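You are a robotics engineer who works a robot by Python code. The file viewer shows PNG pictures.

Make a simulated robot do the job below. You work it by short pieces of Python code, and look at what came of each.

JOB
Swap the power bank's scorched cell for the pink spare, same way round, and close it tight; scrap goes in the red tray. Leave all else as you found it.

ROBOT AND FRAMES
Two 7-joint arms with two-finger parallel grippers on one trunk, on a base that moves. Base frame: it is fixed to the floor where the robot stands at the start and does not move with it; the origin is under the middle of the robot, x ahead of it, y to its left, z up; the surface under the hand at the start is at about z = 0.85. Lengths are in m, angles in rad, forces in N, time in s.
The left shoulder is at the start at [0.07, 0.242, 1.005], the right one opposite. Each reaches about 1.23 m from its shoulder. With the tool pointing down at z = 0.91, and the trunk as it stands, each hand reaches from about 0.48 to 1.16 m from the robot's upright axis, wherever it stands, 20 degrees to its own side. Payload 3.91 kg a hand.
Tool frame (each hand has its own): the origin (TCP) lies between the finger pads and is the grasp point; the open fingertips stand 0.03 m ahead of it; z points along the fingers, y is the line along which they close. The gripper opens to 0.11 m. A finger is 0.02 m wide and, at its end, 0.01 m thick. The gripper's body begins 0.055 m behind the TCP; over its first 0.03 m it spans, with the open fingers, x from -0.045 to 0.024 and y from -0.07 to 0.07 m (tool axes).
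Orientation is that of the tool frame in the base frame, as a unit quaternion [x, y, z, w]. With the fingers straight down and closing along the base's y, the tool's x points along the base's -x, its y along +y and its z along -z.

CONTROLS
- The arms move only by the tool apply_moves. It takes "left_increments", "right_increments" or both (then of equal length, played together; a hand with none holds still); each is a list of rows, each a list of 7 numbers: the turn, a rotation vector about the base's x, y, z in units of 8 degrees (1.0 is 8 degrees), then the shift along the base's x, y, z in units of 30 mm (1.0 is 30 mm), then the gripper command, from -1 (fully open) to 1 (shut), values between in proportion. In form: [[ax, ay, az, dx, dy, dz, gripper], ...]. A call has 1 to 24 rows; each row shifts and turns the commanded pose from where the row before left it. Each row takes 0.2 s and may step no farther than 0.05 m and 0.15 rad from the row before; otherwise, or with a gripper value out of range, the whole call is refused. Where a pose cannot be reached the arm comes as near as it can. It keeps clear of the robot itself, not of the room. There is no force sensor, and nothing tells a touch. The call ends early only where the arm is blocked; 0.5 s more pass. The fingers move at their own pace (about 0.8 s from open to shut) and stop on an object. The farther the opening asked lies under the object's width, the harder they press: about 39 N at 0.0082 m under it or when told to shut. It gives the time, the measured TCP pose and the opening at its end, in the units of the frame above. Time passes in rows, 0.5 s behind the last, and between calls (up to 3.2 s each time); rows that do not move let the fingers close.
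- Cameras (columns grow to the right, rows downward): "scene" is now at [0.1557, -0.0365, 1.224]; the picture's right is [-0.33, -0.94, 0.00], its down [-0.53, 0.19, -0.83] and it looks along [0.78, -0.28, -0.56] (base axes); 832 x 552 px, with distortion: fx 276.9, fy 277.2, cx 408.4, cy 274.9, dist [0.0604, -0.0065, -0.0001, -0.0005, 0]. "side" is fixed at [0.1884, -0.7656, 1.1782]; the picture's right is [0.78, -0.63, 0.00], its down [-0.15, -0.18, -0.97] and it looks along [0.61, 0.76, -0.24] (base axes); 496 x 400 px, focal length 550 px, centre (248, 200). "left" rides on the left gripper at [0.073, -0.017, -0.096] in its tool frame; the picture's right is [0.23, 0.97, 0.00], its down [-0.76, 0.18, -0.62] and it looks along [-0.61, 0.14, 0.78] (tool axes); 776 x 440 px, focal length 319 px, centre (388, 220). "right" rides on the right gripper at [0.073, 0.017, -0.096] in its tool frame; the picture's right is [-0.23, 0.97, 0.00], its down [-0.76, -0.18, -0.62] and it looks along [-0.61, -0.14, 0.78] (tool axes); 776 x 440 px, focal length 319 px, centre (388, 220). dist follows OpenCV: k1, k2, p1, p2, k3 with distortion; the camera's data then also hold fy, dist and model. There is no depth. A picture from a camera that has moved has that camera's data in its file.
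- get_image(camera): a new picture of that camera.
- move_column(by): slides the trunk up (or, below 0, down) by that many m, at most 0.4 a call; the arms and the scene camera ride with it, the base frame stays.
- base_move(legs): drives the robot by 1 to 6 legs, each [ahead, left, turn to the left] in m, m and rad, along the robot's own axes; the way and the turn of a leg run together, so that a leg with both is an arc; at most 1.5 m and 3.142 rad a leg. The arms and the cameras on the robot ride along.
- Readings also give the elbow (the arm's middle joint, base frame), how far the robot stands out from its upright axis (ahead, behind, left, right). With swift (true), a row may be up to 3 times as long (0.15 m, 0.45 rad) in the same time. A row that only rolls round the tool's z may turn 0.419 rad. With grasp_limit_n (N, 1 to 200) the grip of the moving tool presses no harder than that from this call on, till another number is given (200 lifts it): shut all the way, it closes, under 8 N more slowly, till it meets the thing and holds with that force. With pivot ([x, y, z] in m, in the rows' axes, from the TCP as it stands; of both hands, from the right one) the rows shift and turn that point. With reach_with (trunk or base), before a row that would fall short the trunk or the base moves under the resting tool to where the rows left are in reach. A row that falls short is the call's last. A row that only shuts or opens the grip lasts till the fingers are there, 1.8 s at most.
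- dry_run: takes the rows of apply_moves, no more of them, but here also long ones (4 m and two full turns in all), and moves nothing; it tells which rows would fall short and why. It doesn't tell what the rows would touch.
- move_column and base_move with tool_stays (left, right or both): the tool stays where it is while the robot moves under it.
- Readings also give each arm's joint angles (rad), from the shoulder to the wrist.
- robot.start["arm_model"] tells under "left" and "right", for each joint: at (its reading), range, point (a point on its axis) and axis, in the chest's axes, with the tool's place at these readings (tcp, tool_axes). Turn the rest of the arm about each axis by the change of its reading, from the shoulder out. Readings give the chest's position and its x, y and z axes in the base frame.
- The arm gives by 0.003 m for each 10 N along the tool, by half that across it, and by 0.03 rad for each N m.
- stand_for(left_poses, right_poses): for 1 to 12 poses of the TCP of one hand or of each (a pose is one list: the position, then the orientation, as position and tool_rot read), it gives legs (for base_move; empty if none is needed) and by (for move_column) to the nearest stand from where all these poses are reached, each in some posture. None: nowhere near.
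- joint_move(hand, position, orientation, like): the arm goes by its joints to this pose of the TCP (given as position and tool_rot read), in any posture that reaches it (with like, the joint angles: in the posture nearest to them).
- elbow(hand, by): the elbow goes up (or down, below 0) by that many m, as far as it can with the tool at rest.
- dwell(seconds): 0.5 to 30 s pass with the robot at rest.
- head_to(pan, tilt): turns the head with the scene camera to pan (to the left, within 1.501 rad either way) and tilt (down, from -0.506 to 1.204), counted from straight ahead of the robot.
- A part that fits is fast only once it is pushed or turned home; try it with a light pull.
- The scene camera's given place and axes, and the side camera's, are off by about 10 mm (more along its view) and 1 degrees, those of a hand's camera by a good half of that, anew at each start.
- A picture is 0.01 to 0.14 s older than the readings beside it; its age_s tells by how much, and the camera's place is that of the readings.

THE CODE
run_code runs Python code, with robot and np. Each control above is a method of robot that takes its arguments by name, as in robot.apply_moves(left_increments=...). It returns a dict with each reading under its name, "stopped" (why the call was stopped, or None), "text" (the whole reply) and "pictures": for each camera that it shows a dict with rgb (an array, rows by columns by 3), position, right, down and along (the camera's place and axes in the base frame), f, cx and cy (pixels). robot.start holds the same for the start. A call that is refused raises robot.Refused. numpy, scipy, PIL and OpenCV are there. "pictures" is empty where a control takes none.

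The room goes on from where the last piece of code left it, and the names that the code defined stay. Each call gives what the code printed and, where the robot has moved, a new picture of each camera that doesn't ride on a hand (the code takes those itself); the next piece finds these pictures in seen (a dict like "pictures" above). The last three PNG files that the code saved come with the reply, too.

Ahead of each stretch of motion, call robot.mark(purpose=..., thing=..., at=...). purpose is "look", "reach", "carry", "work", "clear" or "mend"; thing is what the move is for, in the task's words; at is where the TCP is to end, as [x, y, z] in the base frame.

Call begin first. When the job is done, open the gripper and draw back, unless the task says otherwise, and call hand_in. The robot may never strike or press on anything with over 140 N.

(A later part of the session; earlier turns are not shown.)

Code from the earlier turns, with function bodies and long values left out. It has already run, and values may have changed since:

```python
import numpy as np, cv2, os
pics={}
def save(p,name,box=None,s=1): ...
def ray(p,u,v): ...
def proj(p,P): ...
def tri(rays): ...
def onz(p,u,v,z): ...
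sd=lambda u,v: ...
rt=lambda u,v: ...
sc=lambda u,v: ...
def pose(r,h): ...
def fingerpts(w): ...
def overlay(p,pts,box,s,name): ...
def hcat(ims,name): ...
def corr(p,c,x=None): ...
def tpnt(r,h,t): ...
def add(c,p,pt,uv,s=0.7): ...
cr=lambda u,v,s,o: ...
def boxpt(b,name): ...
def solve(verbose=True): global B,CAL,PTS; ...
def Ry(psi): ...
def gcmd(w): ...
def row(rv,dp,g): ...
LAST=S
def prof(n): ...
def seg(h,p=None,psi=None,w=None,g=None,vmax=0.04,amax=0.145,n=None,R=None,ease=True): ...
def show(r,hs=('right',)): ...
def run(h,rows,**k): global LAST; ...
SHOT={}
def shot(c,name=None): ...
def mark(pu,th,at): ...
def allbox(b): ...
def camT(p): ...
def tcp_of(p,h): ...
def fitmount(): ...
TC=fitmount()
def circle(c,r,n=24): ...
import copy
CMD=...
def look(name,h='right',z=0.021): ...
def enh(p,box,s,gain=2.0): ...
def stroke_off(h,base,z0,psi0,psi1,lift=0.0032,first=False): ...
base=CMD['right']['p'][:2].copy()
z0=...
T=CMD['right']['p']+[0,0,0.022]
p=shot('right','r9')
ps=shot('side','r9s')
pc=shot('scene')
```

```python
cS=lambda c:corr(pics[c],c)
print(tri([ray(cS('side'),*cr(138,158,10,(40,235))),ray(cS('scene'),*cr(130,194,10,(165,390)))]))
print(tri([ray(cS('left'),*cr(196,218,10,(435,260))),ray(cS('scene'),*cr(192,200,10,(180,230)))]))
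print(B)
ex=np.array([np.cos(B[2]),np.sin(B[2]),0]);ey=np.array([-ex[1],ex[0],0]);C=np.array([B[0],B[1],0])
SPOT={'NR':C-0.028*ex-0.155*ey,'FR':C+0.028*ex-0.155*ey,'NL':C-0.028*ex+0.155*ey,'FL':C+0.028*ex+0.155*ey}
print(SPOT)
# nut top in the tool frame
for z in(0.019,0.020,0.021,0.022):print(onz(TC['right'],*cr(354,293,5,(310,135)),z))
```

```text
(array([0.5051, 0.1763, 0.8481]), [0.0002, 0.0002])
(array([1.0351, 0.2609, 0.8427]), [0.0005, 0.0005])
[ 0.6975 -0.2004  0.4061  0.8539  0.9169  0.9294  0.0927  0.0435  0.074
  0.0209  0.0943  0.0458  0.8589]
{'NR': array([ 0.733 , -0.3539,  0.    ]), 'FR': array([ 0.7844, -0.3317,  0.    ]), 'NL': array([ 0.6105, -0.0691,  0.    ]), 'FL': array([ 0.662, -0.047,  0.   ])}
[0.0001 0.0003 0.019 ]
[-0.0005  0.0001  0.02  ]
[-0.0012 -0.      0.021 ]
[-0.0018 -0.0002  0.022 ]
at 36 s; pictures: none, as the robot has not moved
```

```python
OFF=np.array([0.0018,-0.001,-0.001])   # command minus reading, right hand
def path(h,pts,psi=None,n=None,vmax=0.035,amax=0.145,w=None,rot_from=0.0,rot_to=1.0,smooth=2):
    """flowing path through pts (corners rounded), yaw spread over it"""
    c=CMD[h];P=np.array([c['p']]+[np.array(q,float) for q in pts])
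    for _ in range(smooth):
        Q=[P[0]]
        for i in range(len(P)-1):
            a,b=P[i],P[i+1]
            if i>0:Q.append(.75*a+.25*b)
            if i<len(P)-2:Q.append(.25*a+.75*b)
        Q.append(P[-1]);P=np.array(Q)
    s=np.r_[0,np.cumsum(np.linalg.norm(np.diff(P,axis=0),axis=1))]
    psi0=c['psi'];dpsi=0 if psi is None else psi-psi0
    if n is None:n=int(np.ceil(max(s[-1]/vmax,abs(dpsi)/amax/(rot_to-rot_from))))+1
    rows=[]
    for u in prof(n):
        q=[np.interp(u*s[-1],s,P[:,k]) for k in range(3)]
        f=np.clip((u-rot_from)/(rot_to-rot_from),0,1)
        rows+=seg(h,p=q,psi=psi0+dpsi*f if psi is not None else None,n=1,w=w)
    return rows
def tryrun(h,mk,**k):
    global CMD
    sv=copy.deepcopy(CMD)
    try: return run(h,mk(0.39),**k)
    except robot.Refused as e:
        print('refused',e);CMD=sv
        return run(h,mk(0.145),**k)
s=SPOT['NR']+OFF;s[2]=0
mark('carry','near right thumb nut to the table',s+[0,0,0.881])
z=CMD['right']['p'][2]
r=tryrun('right',lambda a:path('right',[s+[0,0,z],s+[0,0,0.888]],psi=0.9,amax=a,vmax=0.025)+seg('right',s+[0,0,0.8808],n=2))
p=shot('right','r10');ps=shot('side','r10s')
u,v=proj(corr(ps,'side'),s+[0,0,.86]).astype(int)
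hcat([enh(ps,(u-30,v-35,u+30,v+25),12,1.3),enh(p,(310,135,460,255),5,1.3)],'a.png')
```

```text
refused row 1 steps farther than a row can; nothing moved
t 40.5 stopped None
right [ 0.7346 -0.3537  0.8833] err mm [-0.1855  1.1625  2.5   ] rot err [-0.0038 -0.0075 -0.004 ] w 0.0184 q [-0.796, 2.258, 0.691, 1.902, 1.943, -1.215, -0.152]
at 40 s; pictures: scene, side, a.png
```

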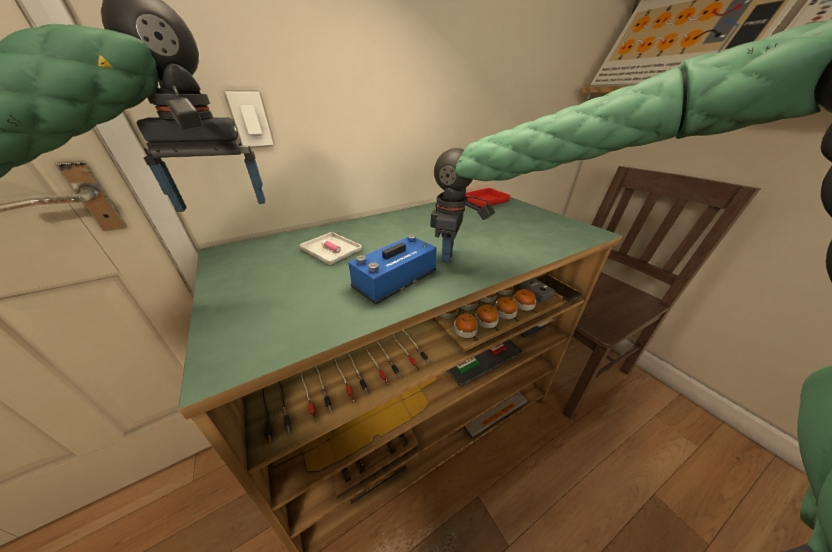

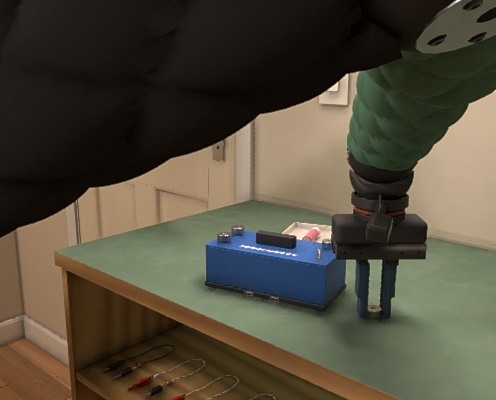

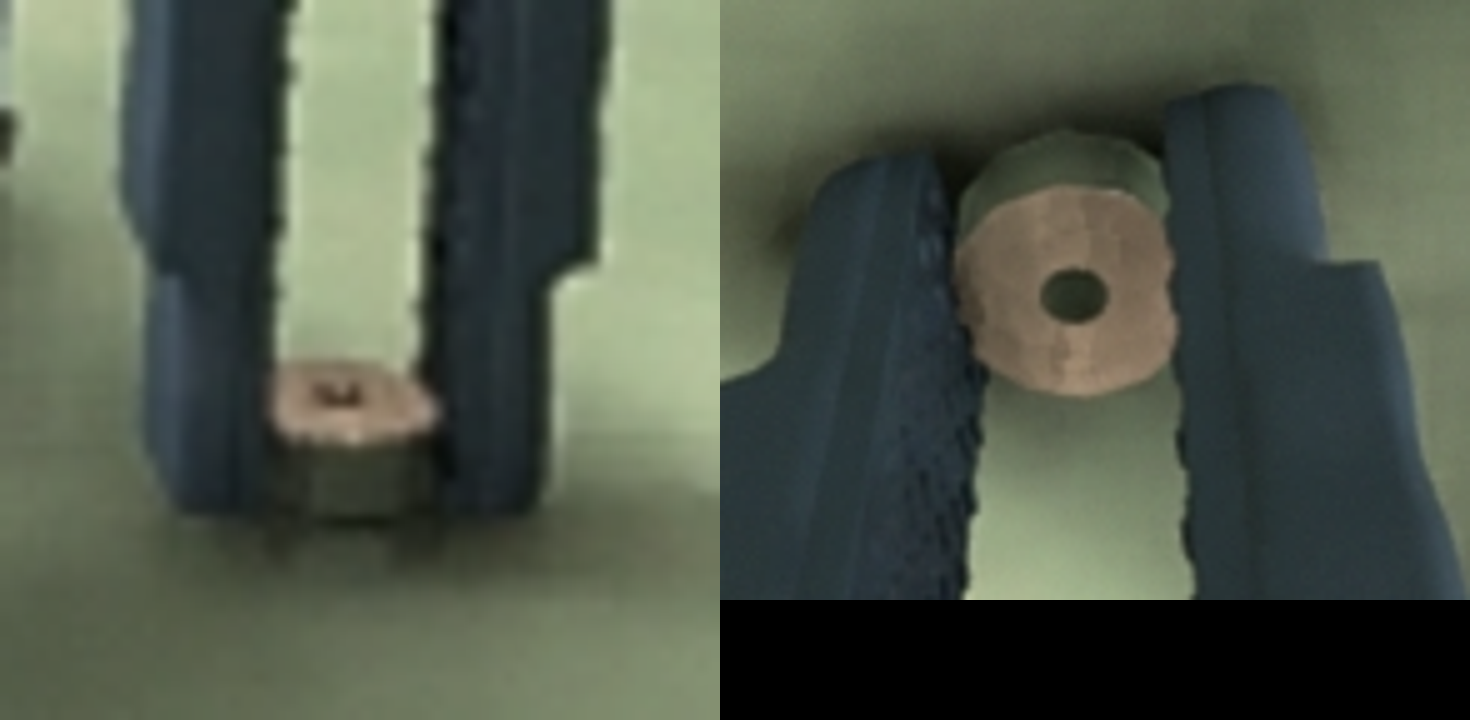

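```python
PLACED={'NR':dict(p=CMD['right']['p'].copy(),psi=0.9,read=r['right_position'])}
STUD={'NR':base.copy()}
nut={n:boxpt(B,'nut_'+n) for n in ('NL','FL','NR','FR')}
OFF=np.array([0.0022,-0.0003,0])
def nutview(name,h='right',z=0.021,box=(340,150,425,235),s=8,gain=1.5):
    p=shot(h,name)
    q=dict(TC[h],rgb=np.clip(p['rgb'].astype(float)*gain,0,255).astype(np.uint8))
    return overlay(q,circle([0,0,z],0.0103)+[[0,0,z]],box,s,None)
def leave_and_reach(n,psi,z=0.9498,zs=0.968):
    h='right';c=CMD[h]['p'].copy()
    mark('clear','let go of the thumb nut',c+[0,0,0.02])
    r=run(h,seg(h,p=c+[0,0,0.001],w=0.033,n=2))
    T=nut[n]+OFF;T[2]=z
    mark('reach',NAME[n]+' thumb nut',T)
    return run(h,path(h,[[c[0],c[1],zs+0.012],[T[0],T[1],zs+0.012],[T[0],T[1],z+0.012]],psi=psi,vmax=0.03,rot_from=0.05)+seg(h,T,n=2))
NAME={'NR':'near right','FR':'far right','NL':'near left','FL':'far left'}
r=leave_and_reach('FR',-0.8)
nutview('f1').save('a.png')
```

```text
t 41.3 stopped None
right [ 0.7335 -0.3532  0.8811] err mm [-1.2855  1.6625 -0.7   ] rot err [-0.0001  0.0032 -0.004 ] w 0.0334 q [-0.799, 2.258, 0.691, 1.897, 1.951, -1.218, -0.157]
t 44.8 stopped None
right [ 0.7486 -0.2584  0.9504] err mm [0.4877 1.9819 0.6   ] rot err [-0.0021  0.0081  0.0033] w 0.0334 q [-0.789, 2.403, 0.796, 1.859, 2.061, -1.267, 1.618]
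at 45 s; pictures: scene, side, a.png
```

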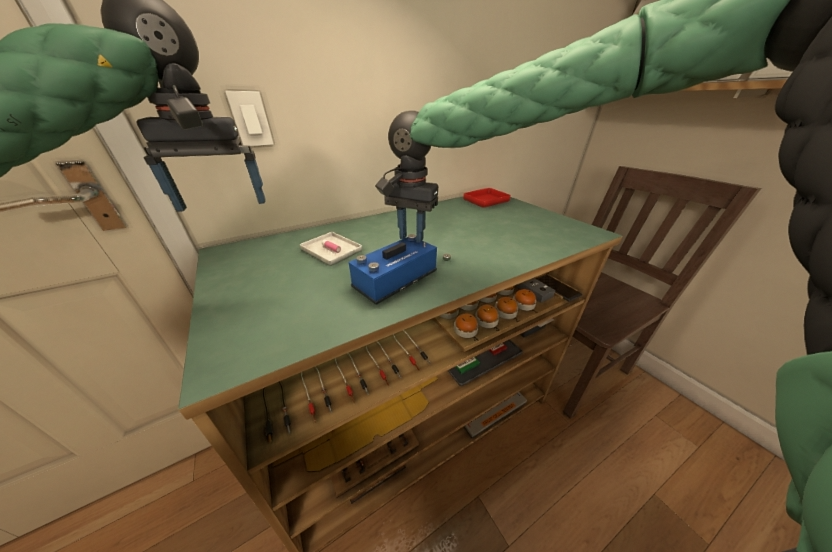

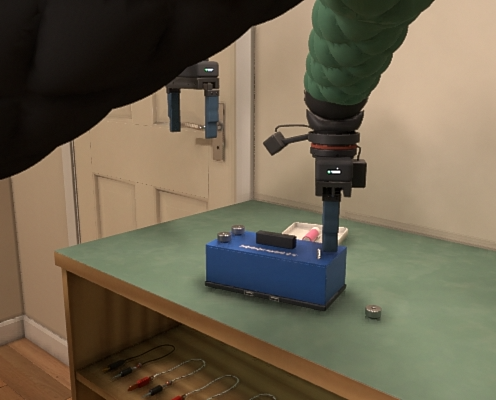

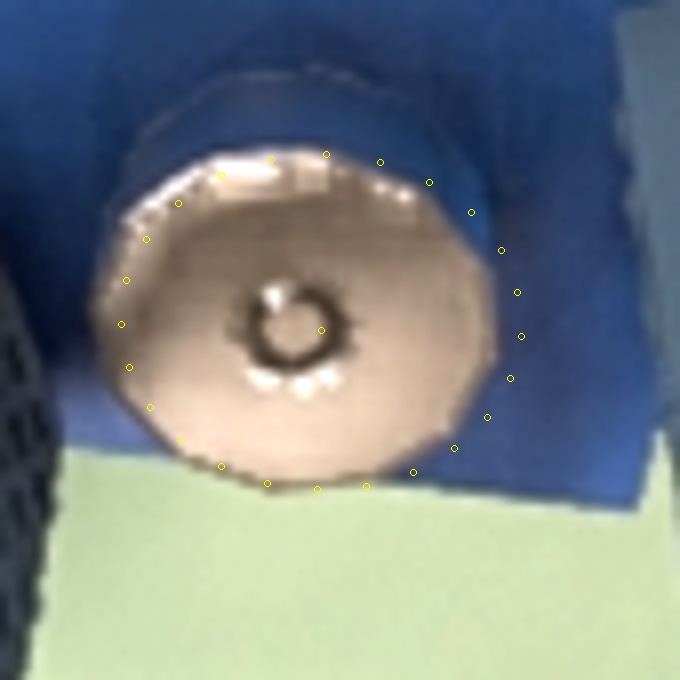

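```python
def shift_for(u,v,h='right',z=0.021,box=(340,150),s=8):
    t=onz(TC[h],*cr(u,v,s,box),z);d=CMD[h]['R'].apply([t[0],t[1],0]);d[2]=0;print('tool',t,'world',d);return d
d=shift_for(295,327)
h='right';T=CMD[h]['p']+d;base=T[:2].copy();STUD['FR']=base.copy()
mark('work','unscrew the far right thumb nut',[*base,0.955])
r=run(h,seg(h,T,w=0.024,n=1)+seg(h,w=0.008,n=1)+seg(h,[*base,0.9503],psi=3.55,amax=0.41))
def regrip(h,z,psi): return seg(h,p=[*CMD[h]['p'][:2],z],w=0.029,n=2)+seg(h,psi=psi,amax=0.41)+seg(h,w=0.008,n=1)
z0=0.9503
for k in range(2):
    assert not r['stopped']
    r=run(h,regrip(h,z0,-2.1))
    z0+=0.0007
    r=run(h,seg(h,[*base,z0],psi=3.55,amax=0.41))
r=run(h,regrip(h,z0,-2.1)); print('turned so far',4.35+11.3)
r=run(h,seg(h,[*base,z0+0.0035],psi=0.4,amax=0.41))
ims=[enh(shot('side'),(305,225,350,265),12,1.5)]
hcat(ims+[nutview('f2',s=6)],'a.png')
```

```text
tool [ 0.0005 -0.0013  0.021 ] world [-0.0013 -0.0005  0.    ]
t 48.3 stopped None
right [ 0.746  -0.2588  0.9511] err mm [-0.8361  2.1082  0.8   ] rot err [ 0.0058 -0.0065  0.0025] w 0.0184 q [-0.969, 2.3, 1.058, 1.864, 1.923, -1.417, -2.655]
t 53.0 stopped None
right [ 0.745  -0.2616  0.9501] err mm [-1.8361 -0.6918 -0.2   ] rot err [ 0.0037 -0.001  -0.006 ] w 0.019 q [-0.654, 2.52, 0.579, 1.868, 2.206, -1.112, 2.831]
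t 56.5 stopped None
right [ 0.7454 -0.2608  0.9511] err mm [-1.4361  0.1082  0.1   ] rot err [ 0.0046 -0.0006  0.0044] w 0.0185 q [-0.967, 2.302, 1.056, 1.864, 1.929, -1.421, -2.66]
t 61.0 stopped None
right [ 0.7455 -0.2603  0.9515] err mm [-1.3361  0.6082  0.5   ] rot err [ 0.0052  0.0044 -0.0016] w 0.0192 q [-0.656, 2.52, 0.583, 1.864, 2.211, -1.121, 2.827]
t 64.5 stopped None
right [ 0.7462 -0.2591  0.9523] err mm [-0.6361  1.8082  0.6   ] rot err [ 0.0046 -0.0006  0.0044] w 0.0181 q [-0.967, 2.3, 1.061, 1.864, 1.927, -1.422, -2.658]
t 69.2 stopped None
right [ 0.7444 -0.2601  0.9533] err mm [-2.4361  0.8082  1.6   ] rot err [ 0.0037 -0.001  -0.0016] w 0.0191 q [-0.651, 2.52, 0.579, 1.866, 2.211, -1.117, 2.826]
turned so far 15.65
t 71.2 stopped None
right [ 0.7461 -0.2585  0.9551] err mm [-0.7361  2.4082 -0.1   ] rot err [-0.0085 -0.0001 -0.0056] w 0.0182 q [-0.923, 2.321, 1.002, 1.866, 1.951, -1.393, 0.49]
at 71 s; pictures: scene, side, a.png
```

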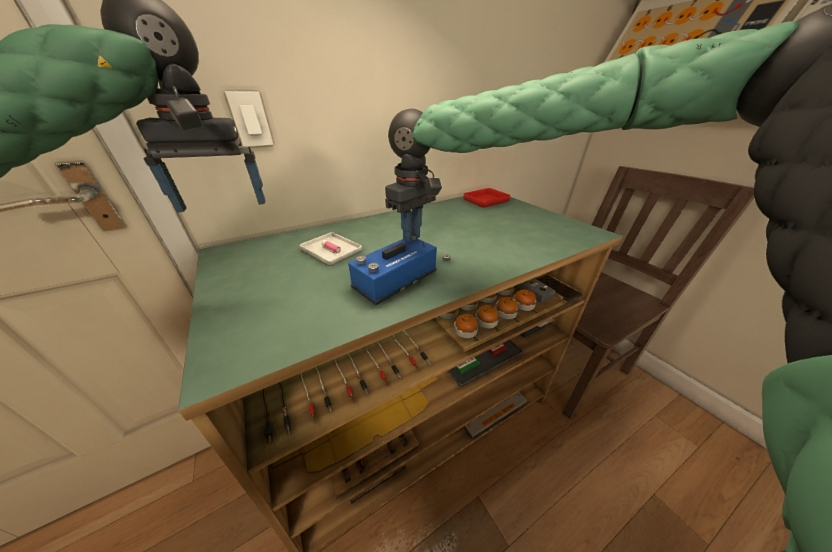

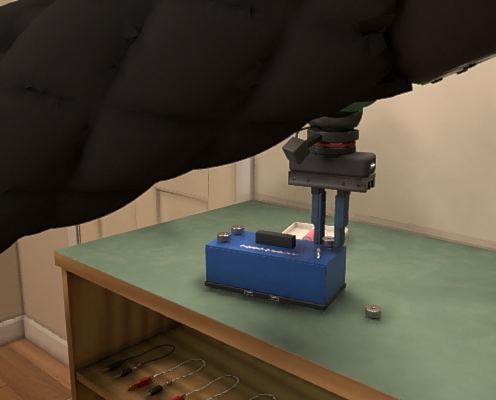

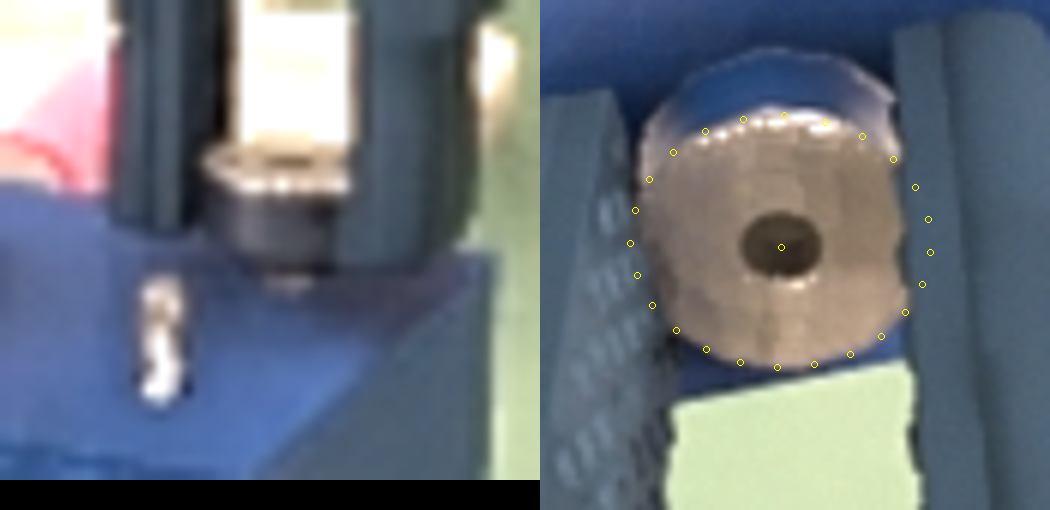

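```python
a=shot('side')
r=run(h,seg(h,[*base,z0+0.0045],psi=1.6,amax=0.41))
b=shot('side')
hcat([enh(k,(305,225,350,265),10,1.5) for k in (a,b)]+[nutview('f3',s=5)],'a.png')
```

```text
t 72.5 stopped None
right [ 0.7461 -0.2597  0.9547] err mm [-0.7361  1.2082 -1.5   ] rot err [-0.0019 -0.0021 -0.0009] w 0.0182 q [-0.939, 2.311, 1.025, 1.864, 1.944, -1.405, -0.71]
at 74 s; pictures: scene, side, a.png
```

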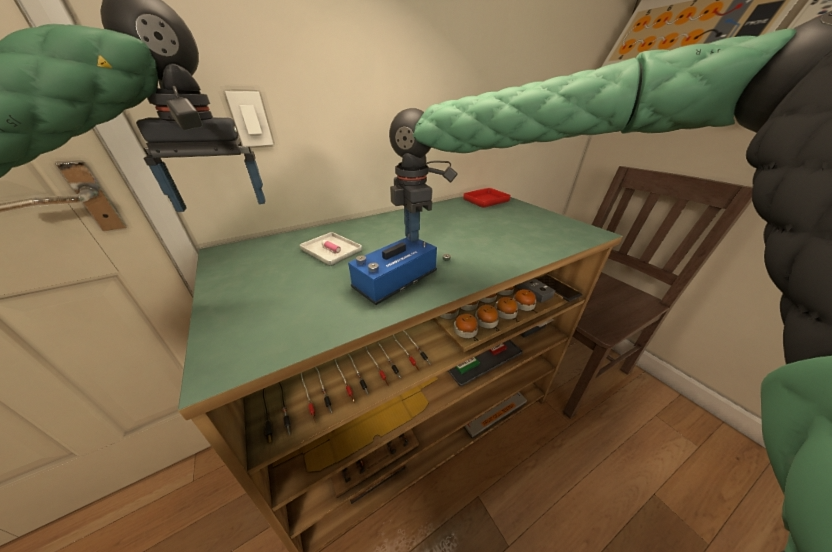

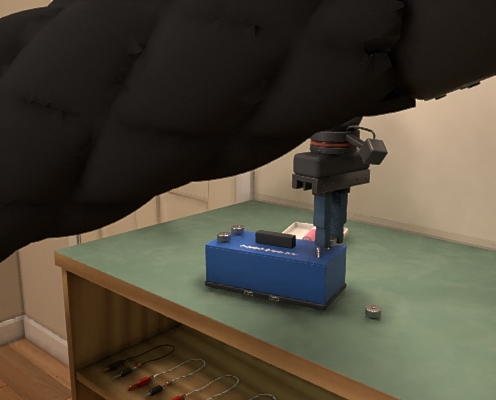

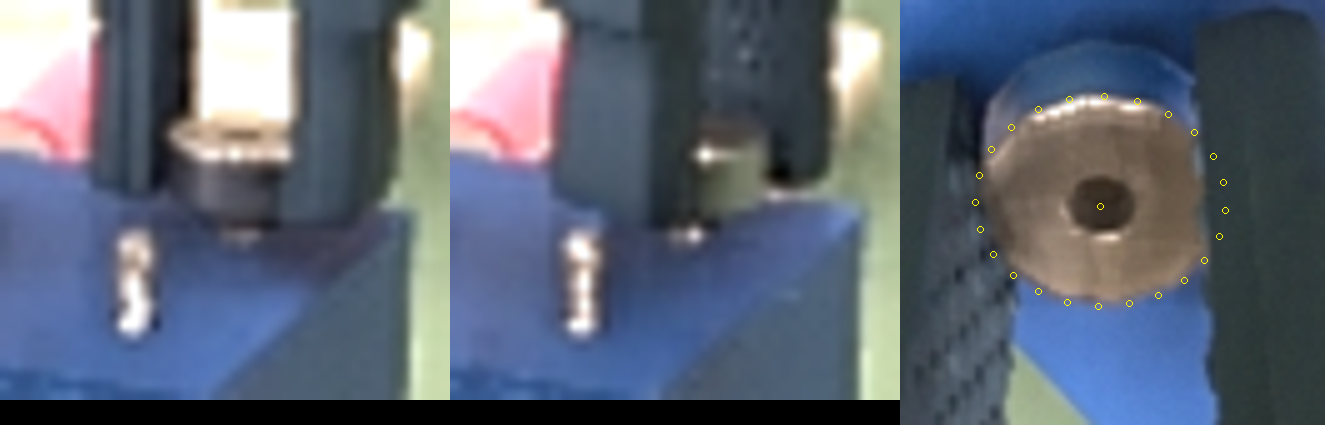

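```python
r=run(h,seg(h,psi=3.6,amax=0.41))
c=shot('side')
hcat([enh(k,(305,225,355,315),7,1.5) for k in (pics['side'],b,c)]+[nutview('f4',s=5)],'a.png')
```

```text
t 76.8 stopped None
right [ 0.7461 -0.2592  0.9579] err mm [-0.7361  1.7082  1.7   ] rot err [ 0.0051 -0.0024  0.0015] w 0.0182 q [-0.958, 2.304, 1.056, 1.861, 1.936, -1.422, -2.71]
at 77 s; pictures: scene, side, a.png
```

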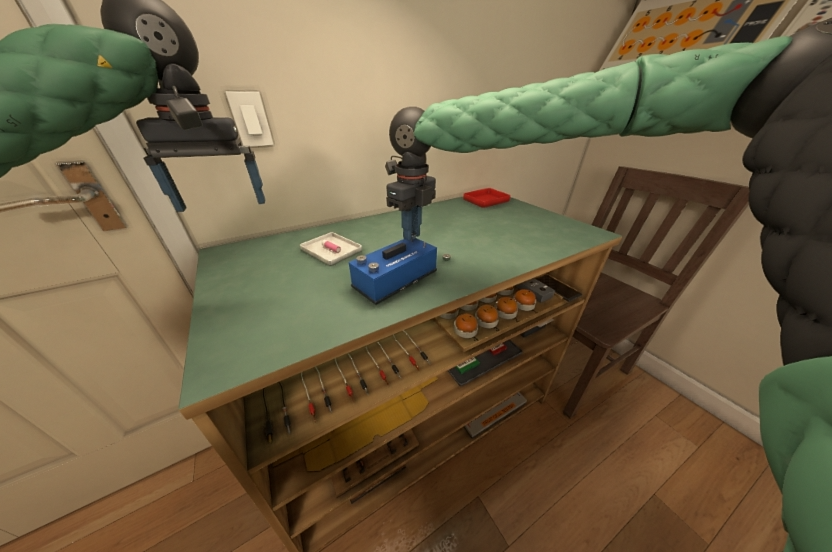

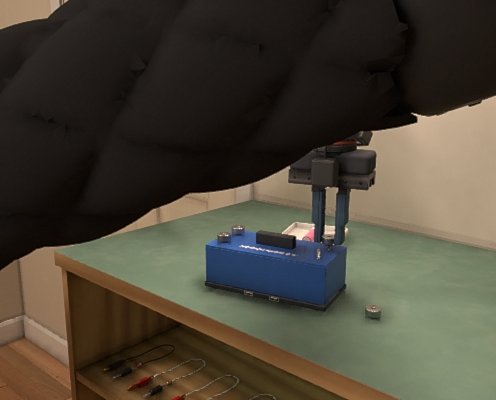

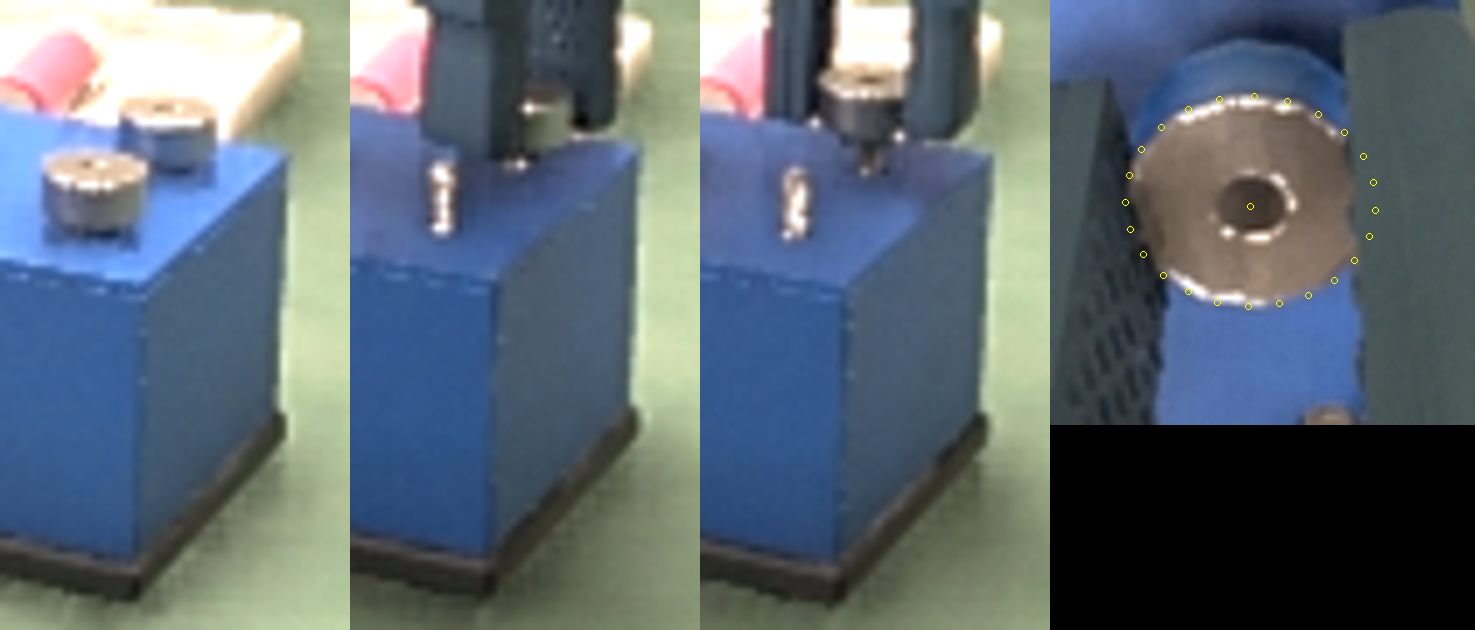

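```python
def set_down(n,psi,zt):
    h='right';s=SPOT[n]+OFF;s[2]=0;c=CMD[h]['p'].copy()
    mark('carry',NAME[n]+' thumb nut to the table',s+[0,0,zt])
    rows=seg(h,c+[0,0,0.012],n=2)
    rows+=path(h,[[c[0],c[1],0.979],s+[0,0,0.979],s+[0,0,zt+0.007]],psi=psi,vmax=0.025)+seg(h,s+[0,0,zt],n=2)
    r=run(h,rows)
    PLACED[n]=dict(p=CMD[h]['p'].copy(),psi=psi,read=r['right_position'])
    return r
r=set_down('FR',1.6,0.8830)
i1=nutview('f5',s=5)
if not r['stopped'] and r['right_position'][2]-CMD[h]['p'][2]>0.0005:
    r=leave_and_reach('FL',-0.7,zs=0.972)
    hcat([i1,nutview('g1')],'a.png')
else: i1.save('a.png')
```

```text
t 80.8 stopped None
right [ 0.7856 -0.3308  0.8845] err mm [-1.0318  1.243   1.5   ] rot err [-0.0005 -0.0034 -0.0037] w 0.0182 q [-0.895, 2.33, 0.778, 1.777, 1.969, -1.237, -0.878]
t 81.8 stopped None
right [ 0.7861 -0.3306  0.8837] err mm [-0.5318  1.443  -0.3   ] rot err [ 0.0023 -0.0006 -0.0024] w 0.0334 q [-0.895, 2.33, 0.778, 1.775, 1.97, -1.239, -0.881]
t 87.0 stopped None
right [ 0.6872 -0.122   0.9504] err mm [-2.4921  2.5063  0.6   ] rot err [-0.0002  0.0028 -0.0004] w 0.0334 q [-0.833, 2.527, 0.937, 1.979, 2.066, -1.223, 1.787]
at 87 s; pictures: scene, side, a.png
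```

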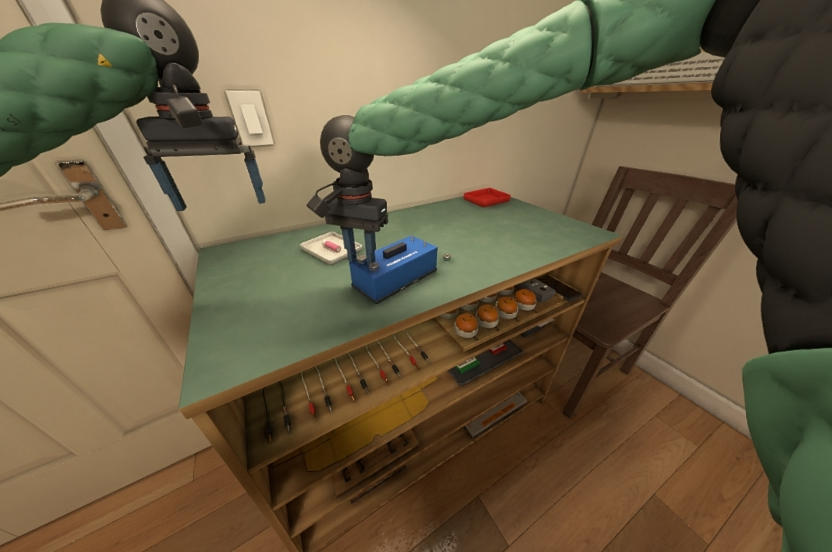

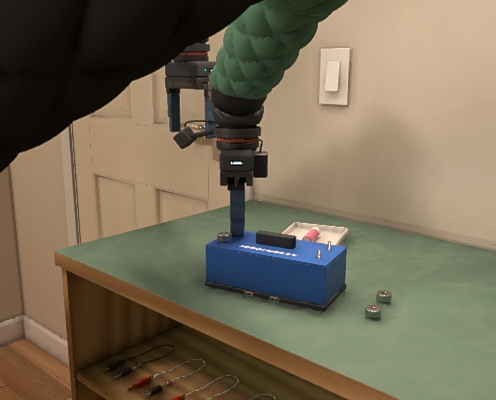

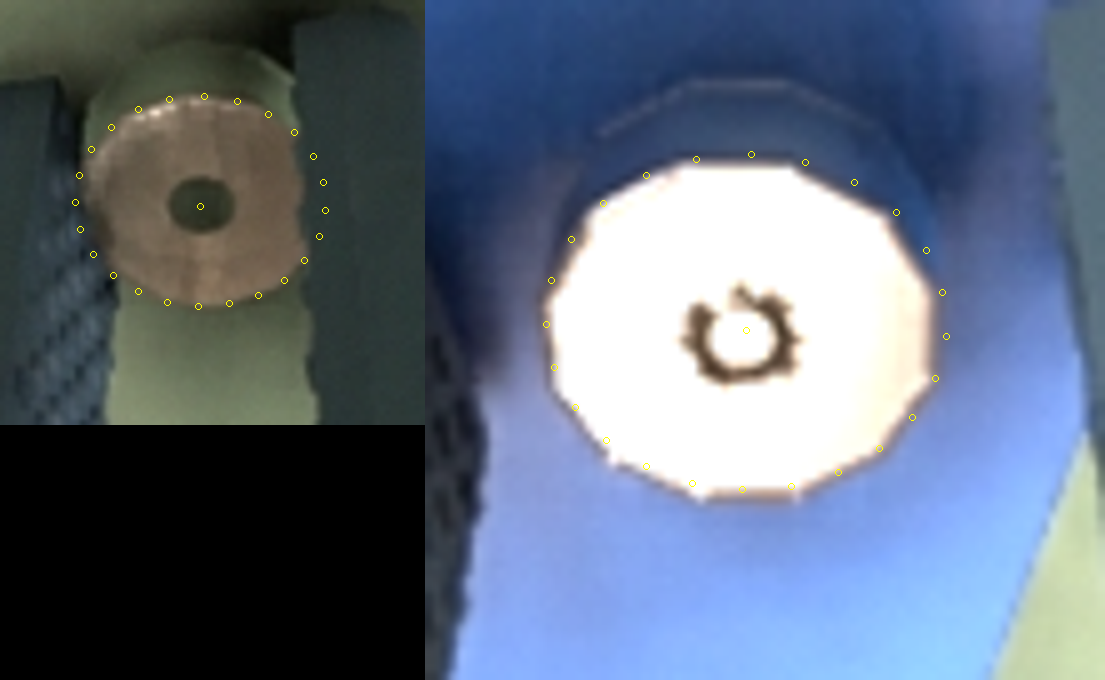

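```python
def unscrew(n,d,lo,hi):
    h='right';T=CMD[h]['p']+d;base=T[:2].copy();STUD[n]=base.copy()
    mark('work','unscrew the '+NAME[n]+' thumb nut',[*base,0.955])
    r=run(h,seg(h,T,w=0.008,n=1)+seg(h,n=2)+seg(h,[*base,0.9503],psi=hi,amax=0.41))
    z0=0.9503
    for k in range(3):
        if r['stopped']:return r
        r=run(h,regrip(h,z0,lo))
        if r['stopped']:return r
        z0+=0.0007 if k<2 else 0.004
        r=run(h,seg(h,[*base,z0],psi=hi,amax=0.41))
    return r
d=shift_for(316,338)
print(robot.dry_run(right_increments=[row([0,0,4.55],[0,0,0],0),row([0,0,-5.65],[0,0,0],0)])['text'])
r=unscrew('FL',d,-1.8,3.85)
c=shot('side')
hcat([enh(k,(200,212,260,295),7,1.5) for k in (pics['side'],c)]+[nutview('g4',s=5)],'a.png')
```

```text
tool [-0.0004 -0.0004  0.021 ] world [ 0.     -0.0005  0.    ]
every row is in reach
t 91.1 stopped None
right [ 0.6884 -0.1231  0.9515] err mm [-1.3381  1.9543  1.2   ] rot err [ 0.0014  0.0035 -0.0016] w 0.0183 q [-1.037, 2.44, 1.201, 1.976, 1.929, -1.41, -2.679]
t 95.6 stopped None
right [ 0.6886 -0.1237  0.9516] err mm [-1.1381  1.3543  1.3   ] rot err [-0.0001  0.0046 -0.0046] w 0.0189 q [-0.796, 2.553, 0.887, 1.976, 2.1, -1.192, 2.866]
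t 99.2 stopped None
right [ 0.6897 -0.1241  0.9512] err mm [-0.0381  0.9543  0.2   ] rot err [ 0.0021  0.0017 -0.0016] w 0.0186 q [-1.049, 2.436, 1.215, 1.976, 1.923, -1.419, -2.672]
t 104.0 stopped None
right [ 0.6898 -0.1237  0.9513] err mm [0.0619 1.3543 0.3   ] rot err [ 0.0027  0.0043 -0.0046] w 0.0193 q [-0.794, 2.555, 0.885, 1.976, 2.101, -1.19, 2.868]
t 107.5 stopped None
right [ 0.6886 -0.1241  0.9526] err mm [-1.1381  0.9543  0.9   ] rot err [ 0.0035 -0.0021  0.0002] w 0.0184 q [-1.049, 2.435, 1.216, 1.977, 1.92, -1.417, -2.676]
t 112.1 stopped None
right [ 0.6886 -0.1236  0.9525] err mm [-1.1381  1.4543  0.8   ] rot err [-0.0016  0.0034 -0.0046] w 0.0193 q [-0.792, 2.555, 0.887, 1.972, 2.103, -1.194, 2.866]
t 115.6 stopped None
right [ 0.6901 -0.1233  0.9565] err mm [0.3619 1.7543 0.8   ] rot err [ 0.0056 -0.0077  0.0066] w 0.0184 q [-1.045, 2.435, 1.222, 1.974, 1.923, -1.422, -2.681]
at 116 s; pictures: scene, side, a.png
```

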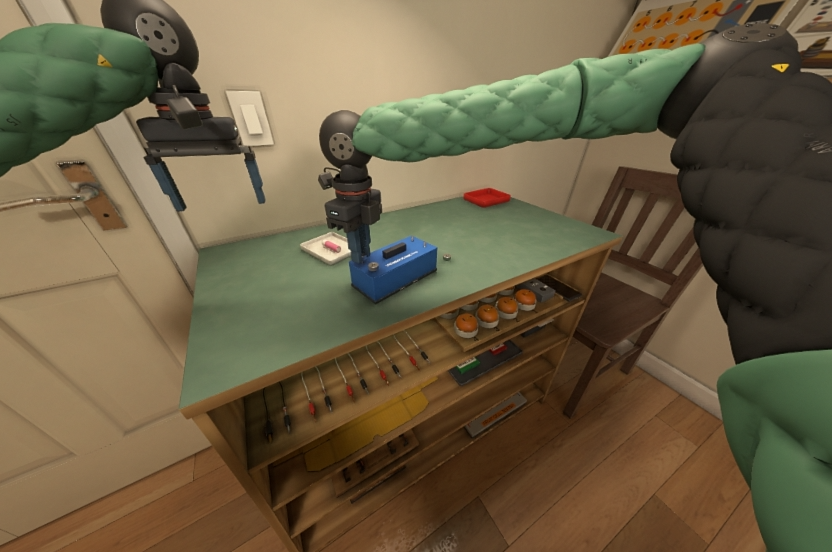

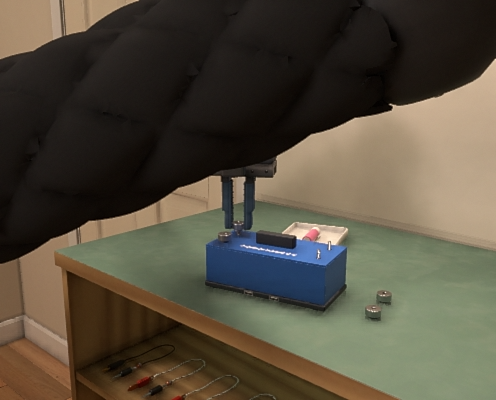

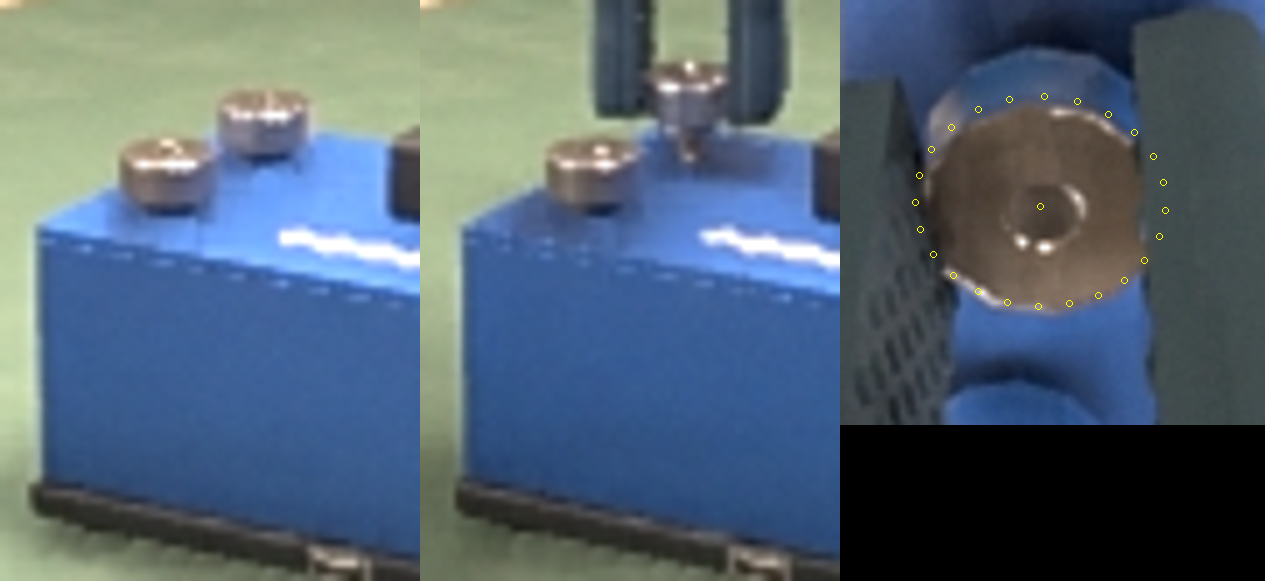

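```python
P=CMD[h]['p']
print(robot.dry_run(right_increments=[row([0,0,-2.25],SPOT['FL']+[0,0,0.88]-P,0),row([0,0,-2.3],nut['NL']+[0,0,0.02]-SPOT['FL']-[0,0,0.88],0),row([0,0,4.55],[0,0,0],0),row([0,0,-5.65],[0,0,0],0),row([0,0,5.65],[0,0,0],0),row([0,0,-2.25],SPOT['NL']+[0,0,0.88]-nut['NL']-[0,0,0.02],0)])['text'])
r=set_down('FL',1.6,0.8815)
i1=nutview('g5',s=5)
if not r['stopped'] and r['right_position'][2]-CMD[h]['p'][2]>0.0005:
    OFF=np.array([0.0026,-0.0006,0])
    r=leave_and_reach('NL',-0.7,zs=0.970)
    hcat([i1,nutview('h1')],'a.png')
else: i1.save('a.png')
```

```text
every row is in reach
t 120.1 stopped None
right [ 0.6637 -0.0466  0.8846] err mm [-0.4845  0.6507  3.1   ] rot err [-0.0034 -0.0007 -0.0052] w 0.0184 q [-1.148, 2.555, 1.227, 2.014, 1.841, -1.337, -0.258]
t 121.2 stopped None
right [ 0.6635 -0.0468  0.8847] err mm [-0.6845  0.4507  2.2   ] rot err [-0.0048  0.0007 -0.0052] w 0.0334 q [-1.148, 2.555, 1.227, 2.014, 1.843, -1.337, -0.26]
t 125.6 stopped None
right [ 0.6508 -0.1408  0.9513] err mm [-0.8576  0.5313  1.5   ] rot err [-0.0014  0.0054 -0.0068] w 0.0334 q [-0.852, 2.445, 0.997, 2.068, 2.014, -1.276, 1.855]
at 126 s; pictures: scene, side, a.png
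```

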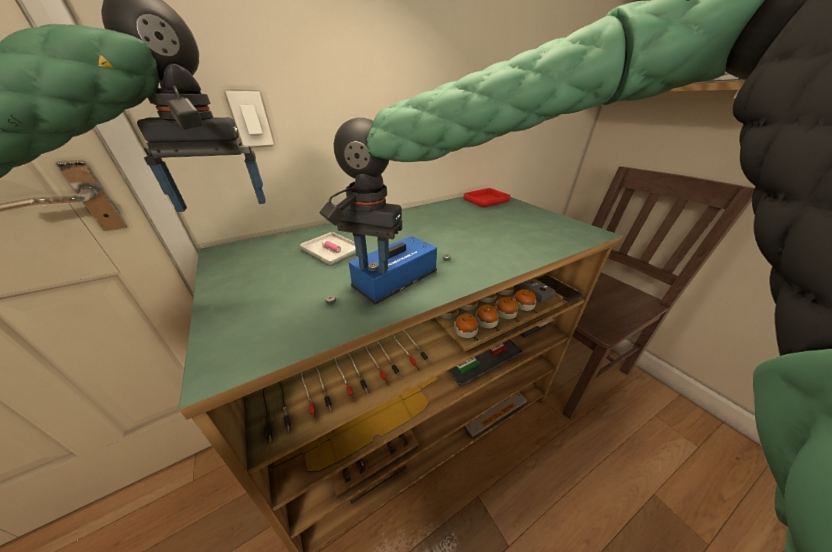

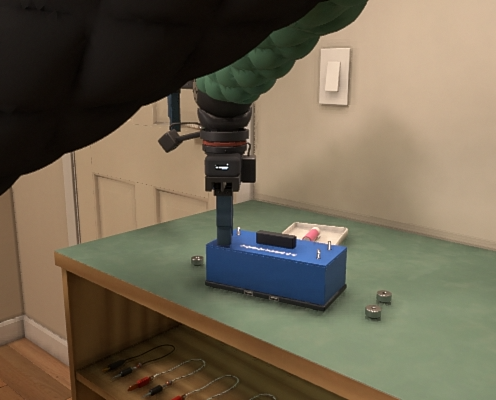

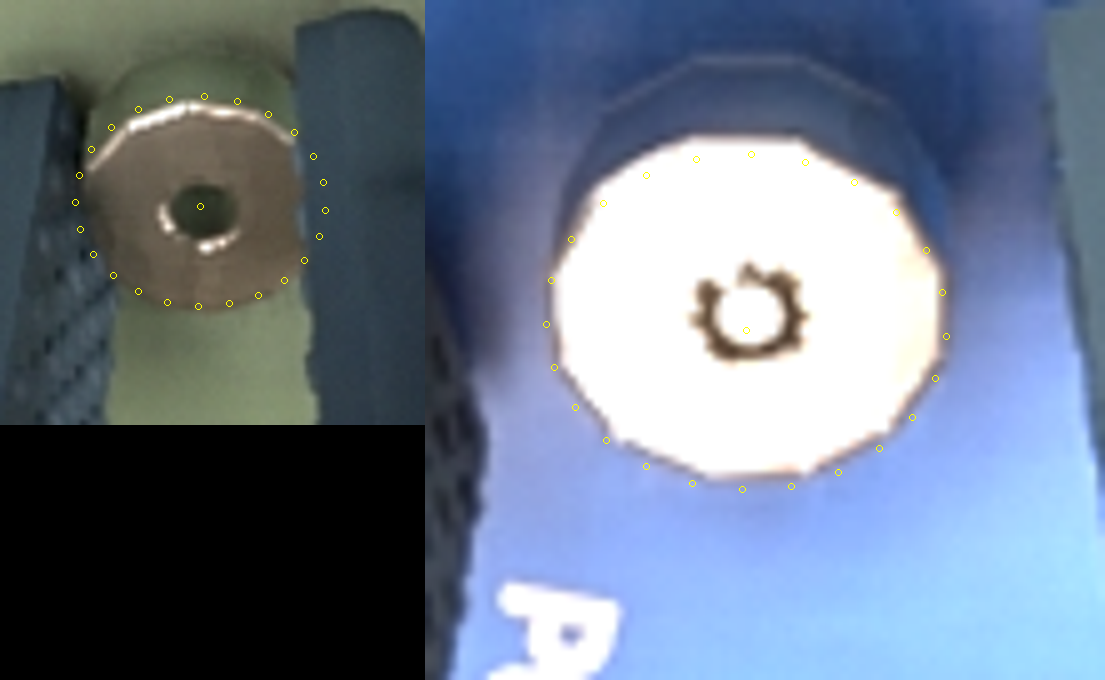

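```python
d=shift_for(325,314,z=0.0216)
r=unscrew('NL',d,-1.72,3.9)
c=shot('side')
hcat([enh(k,(200,212,260,295),7,1.5) for k in (pics['side'],c)]+[nutview('h4',s=5)],'a.png')
```

```text
tool [0.0006 0.0003 0.0216] world [-0.0002  0.0006  0.    ]
t 129.8 stopped None
right [ 0.6494 -0.1408  0.9524] err mm [-2.0275 -0.0669  2.1   ] rot err [ 0.0032  0.0044 -0.0004] w 0.0187 q [-1.0, 2.388, 1.18, 2.07, 1.936, -1.4, -2.697]
t 134.5 stopped None
right [ 0.6509 -0.1397  0.9506] err mm [-0.5275  1.0331  0.3   ] rot err [ 0.0036  0.0002 -0.0022] w 0.0187 q [-0.723, 2.525, 0.831, 2.072, 2.105, -1.15, 2.808]
t 138.0 stopped None
right [ 0.6507 -0.139   0.9509] err mm [-0.7275  1.7331 -0.1   ] rot err [ 0.001  -0.0008  0.0015] w 0.0187 q [-0.997, 2.388, 1.178, 2.072, 1.932, -1.395, -2.697]
t 142.6 stopped None
right [ 0.6497 -0.1393  0.9537] err mm [-1.7275  1.4331  2.7   ] rot err [-0.0003  0.0047 -0.0065] w 0.0187 q [-0.724, 2.524, 0.834, 2.07, 2.11, -1.155, 2.808]
t 146.0 stopped None
right [ 0.6509 -0.1384  0.9528] err mm [-0.5275  2.3331  1.1   ] rot err [ 0.0065  0.0014 -0.0004] w 0.0187 q [-0.995, 2.388, 1.18, 2.068, 1.941, -1.398, -2.698]
t 150.6 stopped None
right [ 0.6482 -0.1389  0.9534] err mm [-3.2275  1.8331  1.7   ] rot err [-0.0021  0.0006 -0.0065] w 0.0187 q [-0.717, 2.524, 0.831, 2.07, 2.112, -1.154, 2.808]
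t 154.0 stopped None
right [ 0.6515 -0.1399  0.9575] err mm [0.0725 0.8331 1.8   ] rot err [ 0.001  -0.0008 -0.0022] w 0.0187 q [-0.991, 2.389, 1.183, 2.065, 1.944, -1.405, -2.698]
at 154 s; pictures: scene, side, a.png
```

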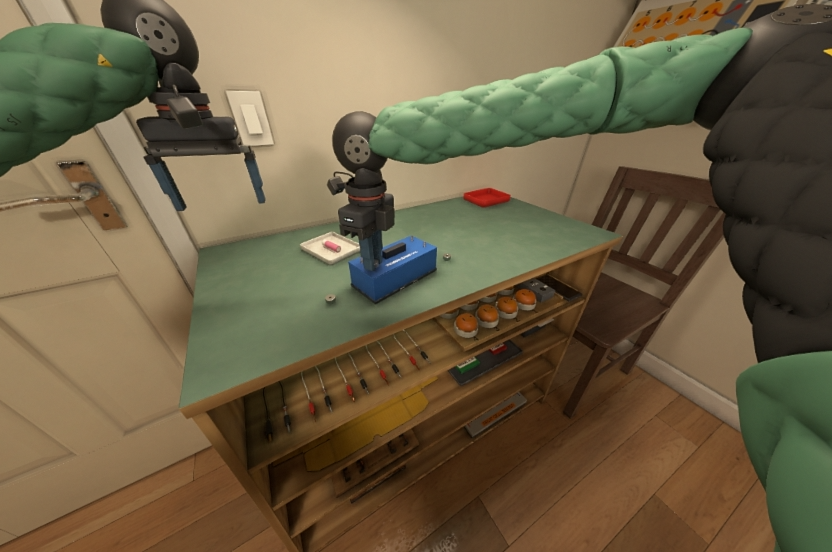

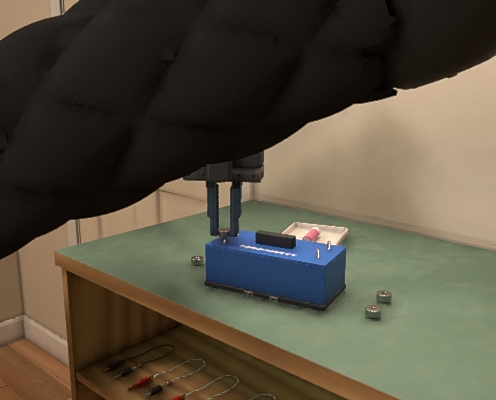

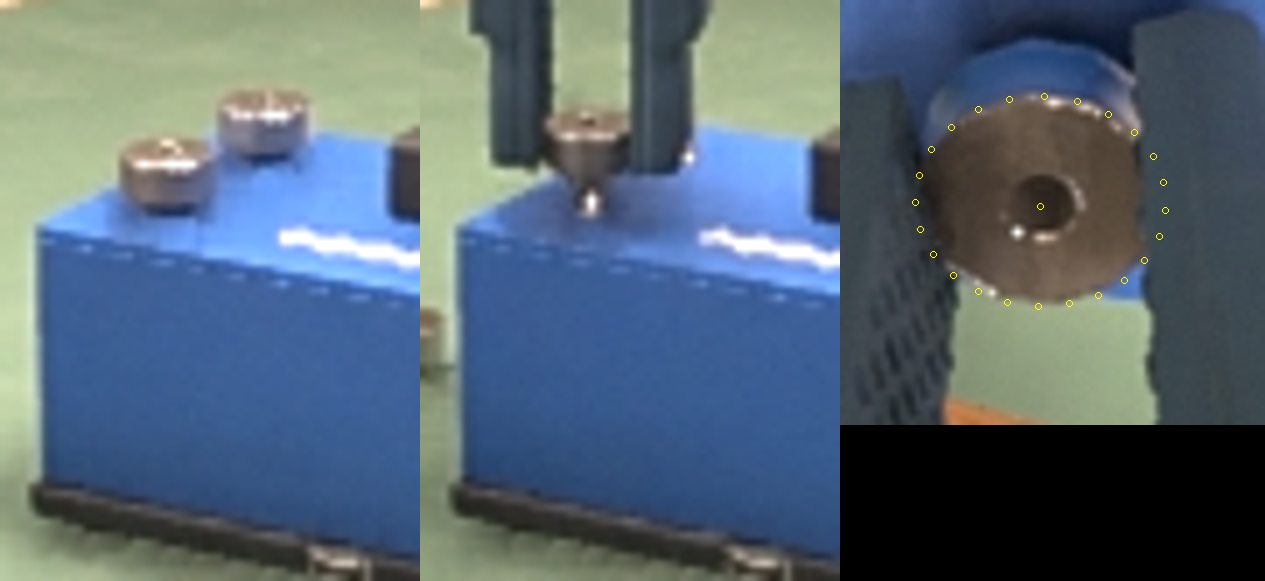

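```python
r=set_down('NL',1.7,0.8835)
nutview('h5',s=5).save('a.png')
q=corr(SHOT['r9'][1],'right')
print(tri([ray(q,*cr(562,322,2,(0,0))),ray(cS('side'),*sd(722,218)),ray(cS('right'),*rt(660,572))]))
for uv in[(305,320),(535,252),(562,322),(340,364)]:
    P=onz(q,uv[0]/2,uv[1]/2,0.9345);print((P-C)@ex,(P-C)@ey)
P=CMD['left']['p']
for psi in(1.977,-1.165):
    print(robot.dry_run(left_increments=[row([0,0,psi],C+[0,0,0.95]-P,0),row([0,0,0],[0,0,0.1],0),row([0,0,0],[0,0.3,0],0)])['text'])
```

```text
t 158.8 stopped None
right [ 0.6105 -0.068   0.8855] err mm [-2.6381  1.6702  2.    ] rot err [-0.0019  0.0006 -0.0075] w 0.0187 q [-0.949, 2.559, 1.028, 2.143, 1.927, -1.175, -0.346]
(array([ 0.702 , -0.2314,  0.9371]), [0.0004, 0.0007, 0.0008])
0.0043729978970327085 0.028123221097990005
0.007697333635694612 -0.030186813650433568
-0.009005172951879576 -0.028706800324937054
-0.007743804015665744 0.027863698024367892
left hand would fall short: row 1, 2, 3 (row 1: the arm would meet the other arm; short by 0.139 m and 0.838 rad; another posture of the arm reaches the last pose; with reach_with the robot looks for a place from which the rows are in reach)
left hand would fall short: row 1, 2, 3 (row 1: the arm would meet the other arm; short by 0.147 m and 0.524 rad; another posture of the arm reaches the last pose; with reach_with the robot looks for a place from which the rows are in reach)
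at 159 s; pictures: scene, side, a.png
```

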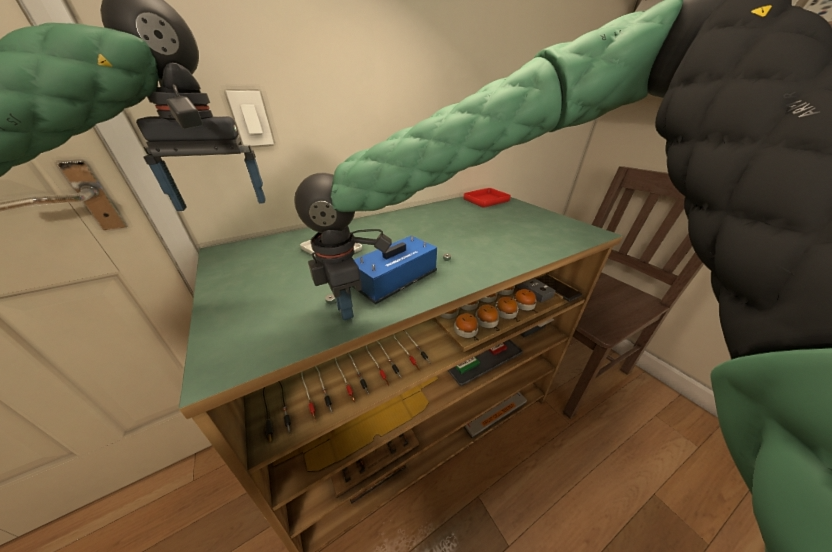

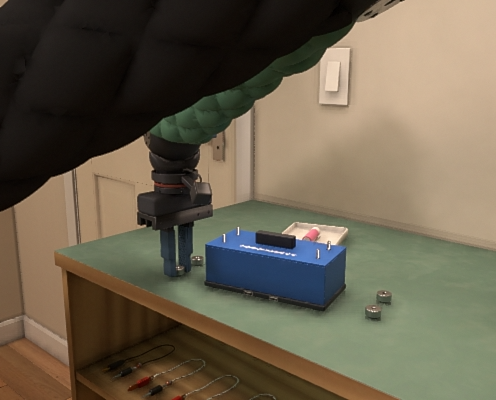

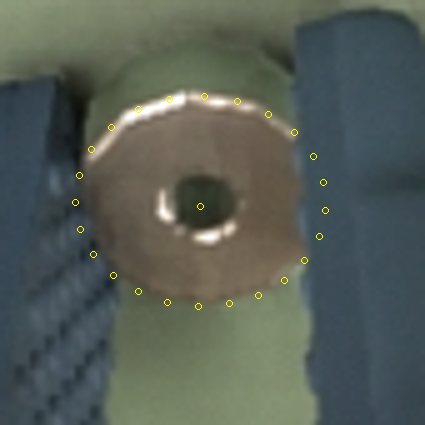

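```python
def pad(rows,h,n,front=False,g=None):
    z=[row([0,0,0],[0,0,0],CMD[h]['g'] if g is None else g)]*(n-len(rows))
    return z+rows if front else rows+z
def run2(L,Rr,**k):
    global LAST
    for i in range(0,len(L),24):
        r=robot.apply_moves(left_increments=L[i:i+24],right_increments=Rr[i:i+24],**k);LAST=r
        if r['stopped']:print(r['text']);break
    show(r,('left','right'));return r
c=CMD['right']['p'].copy()
mark('clear','let go of the thumb nut',c+[0,0,0.02])
r=run('right',seg('right',p=c+[0,0,0.001],w=0.033,n=2))
sv=copy.deepcopy(CMD)
WAIT=np.array([0.69,-0.45,1.03])
Rr=path('right',[[c[0],c[1],1.0],[0.66,-0.25,1.02],WAIT],psi=0.406,vmax=0.04,rot_from=0.15)
HOV=np.array([C[0]+0.001,C[1],1.0])
L=path('left',[[0.72,-0.15,1.06],HOV],psi=1.977,w=0.036,n=16)
n=22
L=pad(L,'left',n,True,g=-1);Rr=pad(Rr,'right',n)
print(len(L),len(Rr))
t=robot.dry_run(left_increments=L,right_increments=Rr)['text'];print(t)
if 'every row' in t:
    mark('reach','handle of the power bank cover',[C[0],C[1],0.95])
    r=run2(L,Rr)
    p=shot('left','l1');overlay(corr(p,'left'),allbox(B),(0,0,776,440),2,'a.png')
else: CMD=sv
```

```text
t 159.6 stopped None
right [ 0.6114 -0.0676  0.8862] err mm [-1.7381  2.0702  1.7   ] rot err [-0.0019  0.0006 -0.0075] w 0.0334 q [-0.948, 2.559, 1.03, 2.142, 1.93, -1.176, -0.347]
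22 22
every row is in reach
t 165.1 stopped None
left [ 0.6958 -0.2005  1.0025] err mm [-2.685  -0.0934  2.5   ] rot err [-0.0015  0.002  -0.0031] w 0.0356 q [1.916, 0.162, -1.614, 1.593, -1.236, 1.567, 0.257]
right [ 0.6893 -0.4506  1.031 ] err mm [-0.7 -0.6  1. ] rot err [-0.005   0.0026 -0.0053] w 0.0334 q [-0.597, 2.072, 0.775, 1.866, 1.984, -1.555, 0.213]
at 165 s; pictures: scene, side, a.png
```

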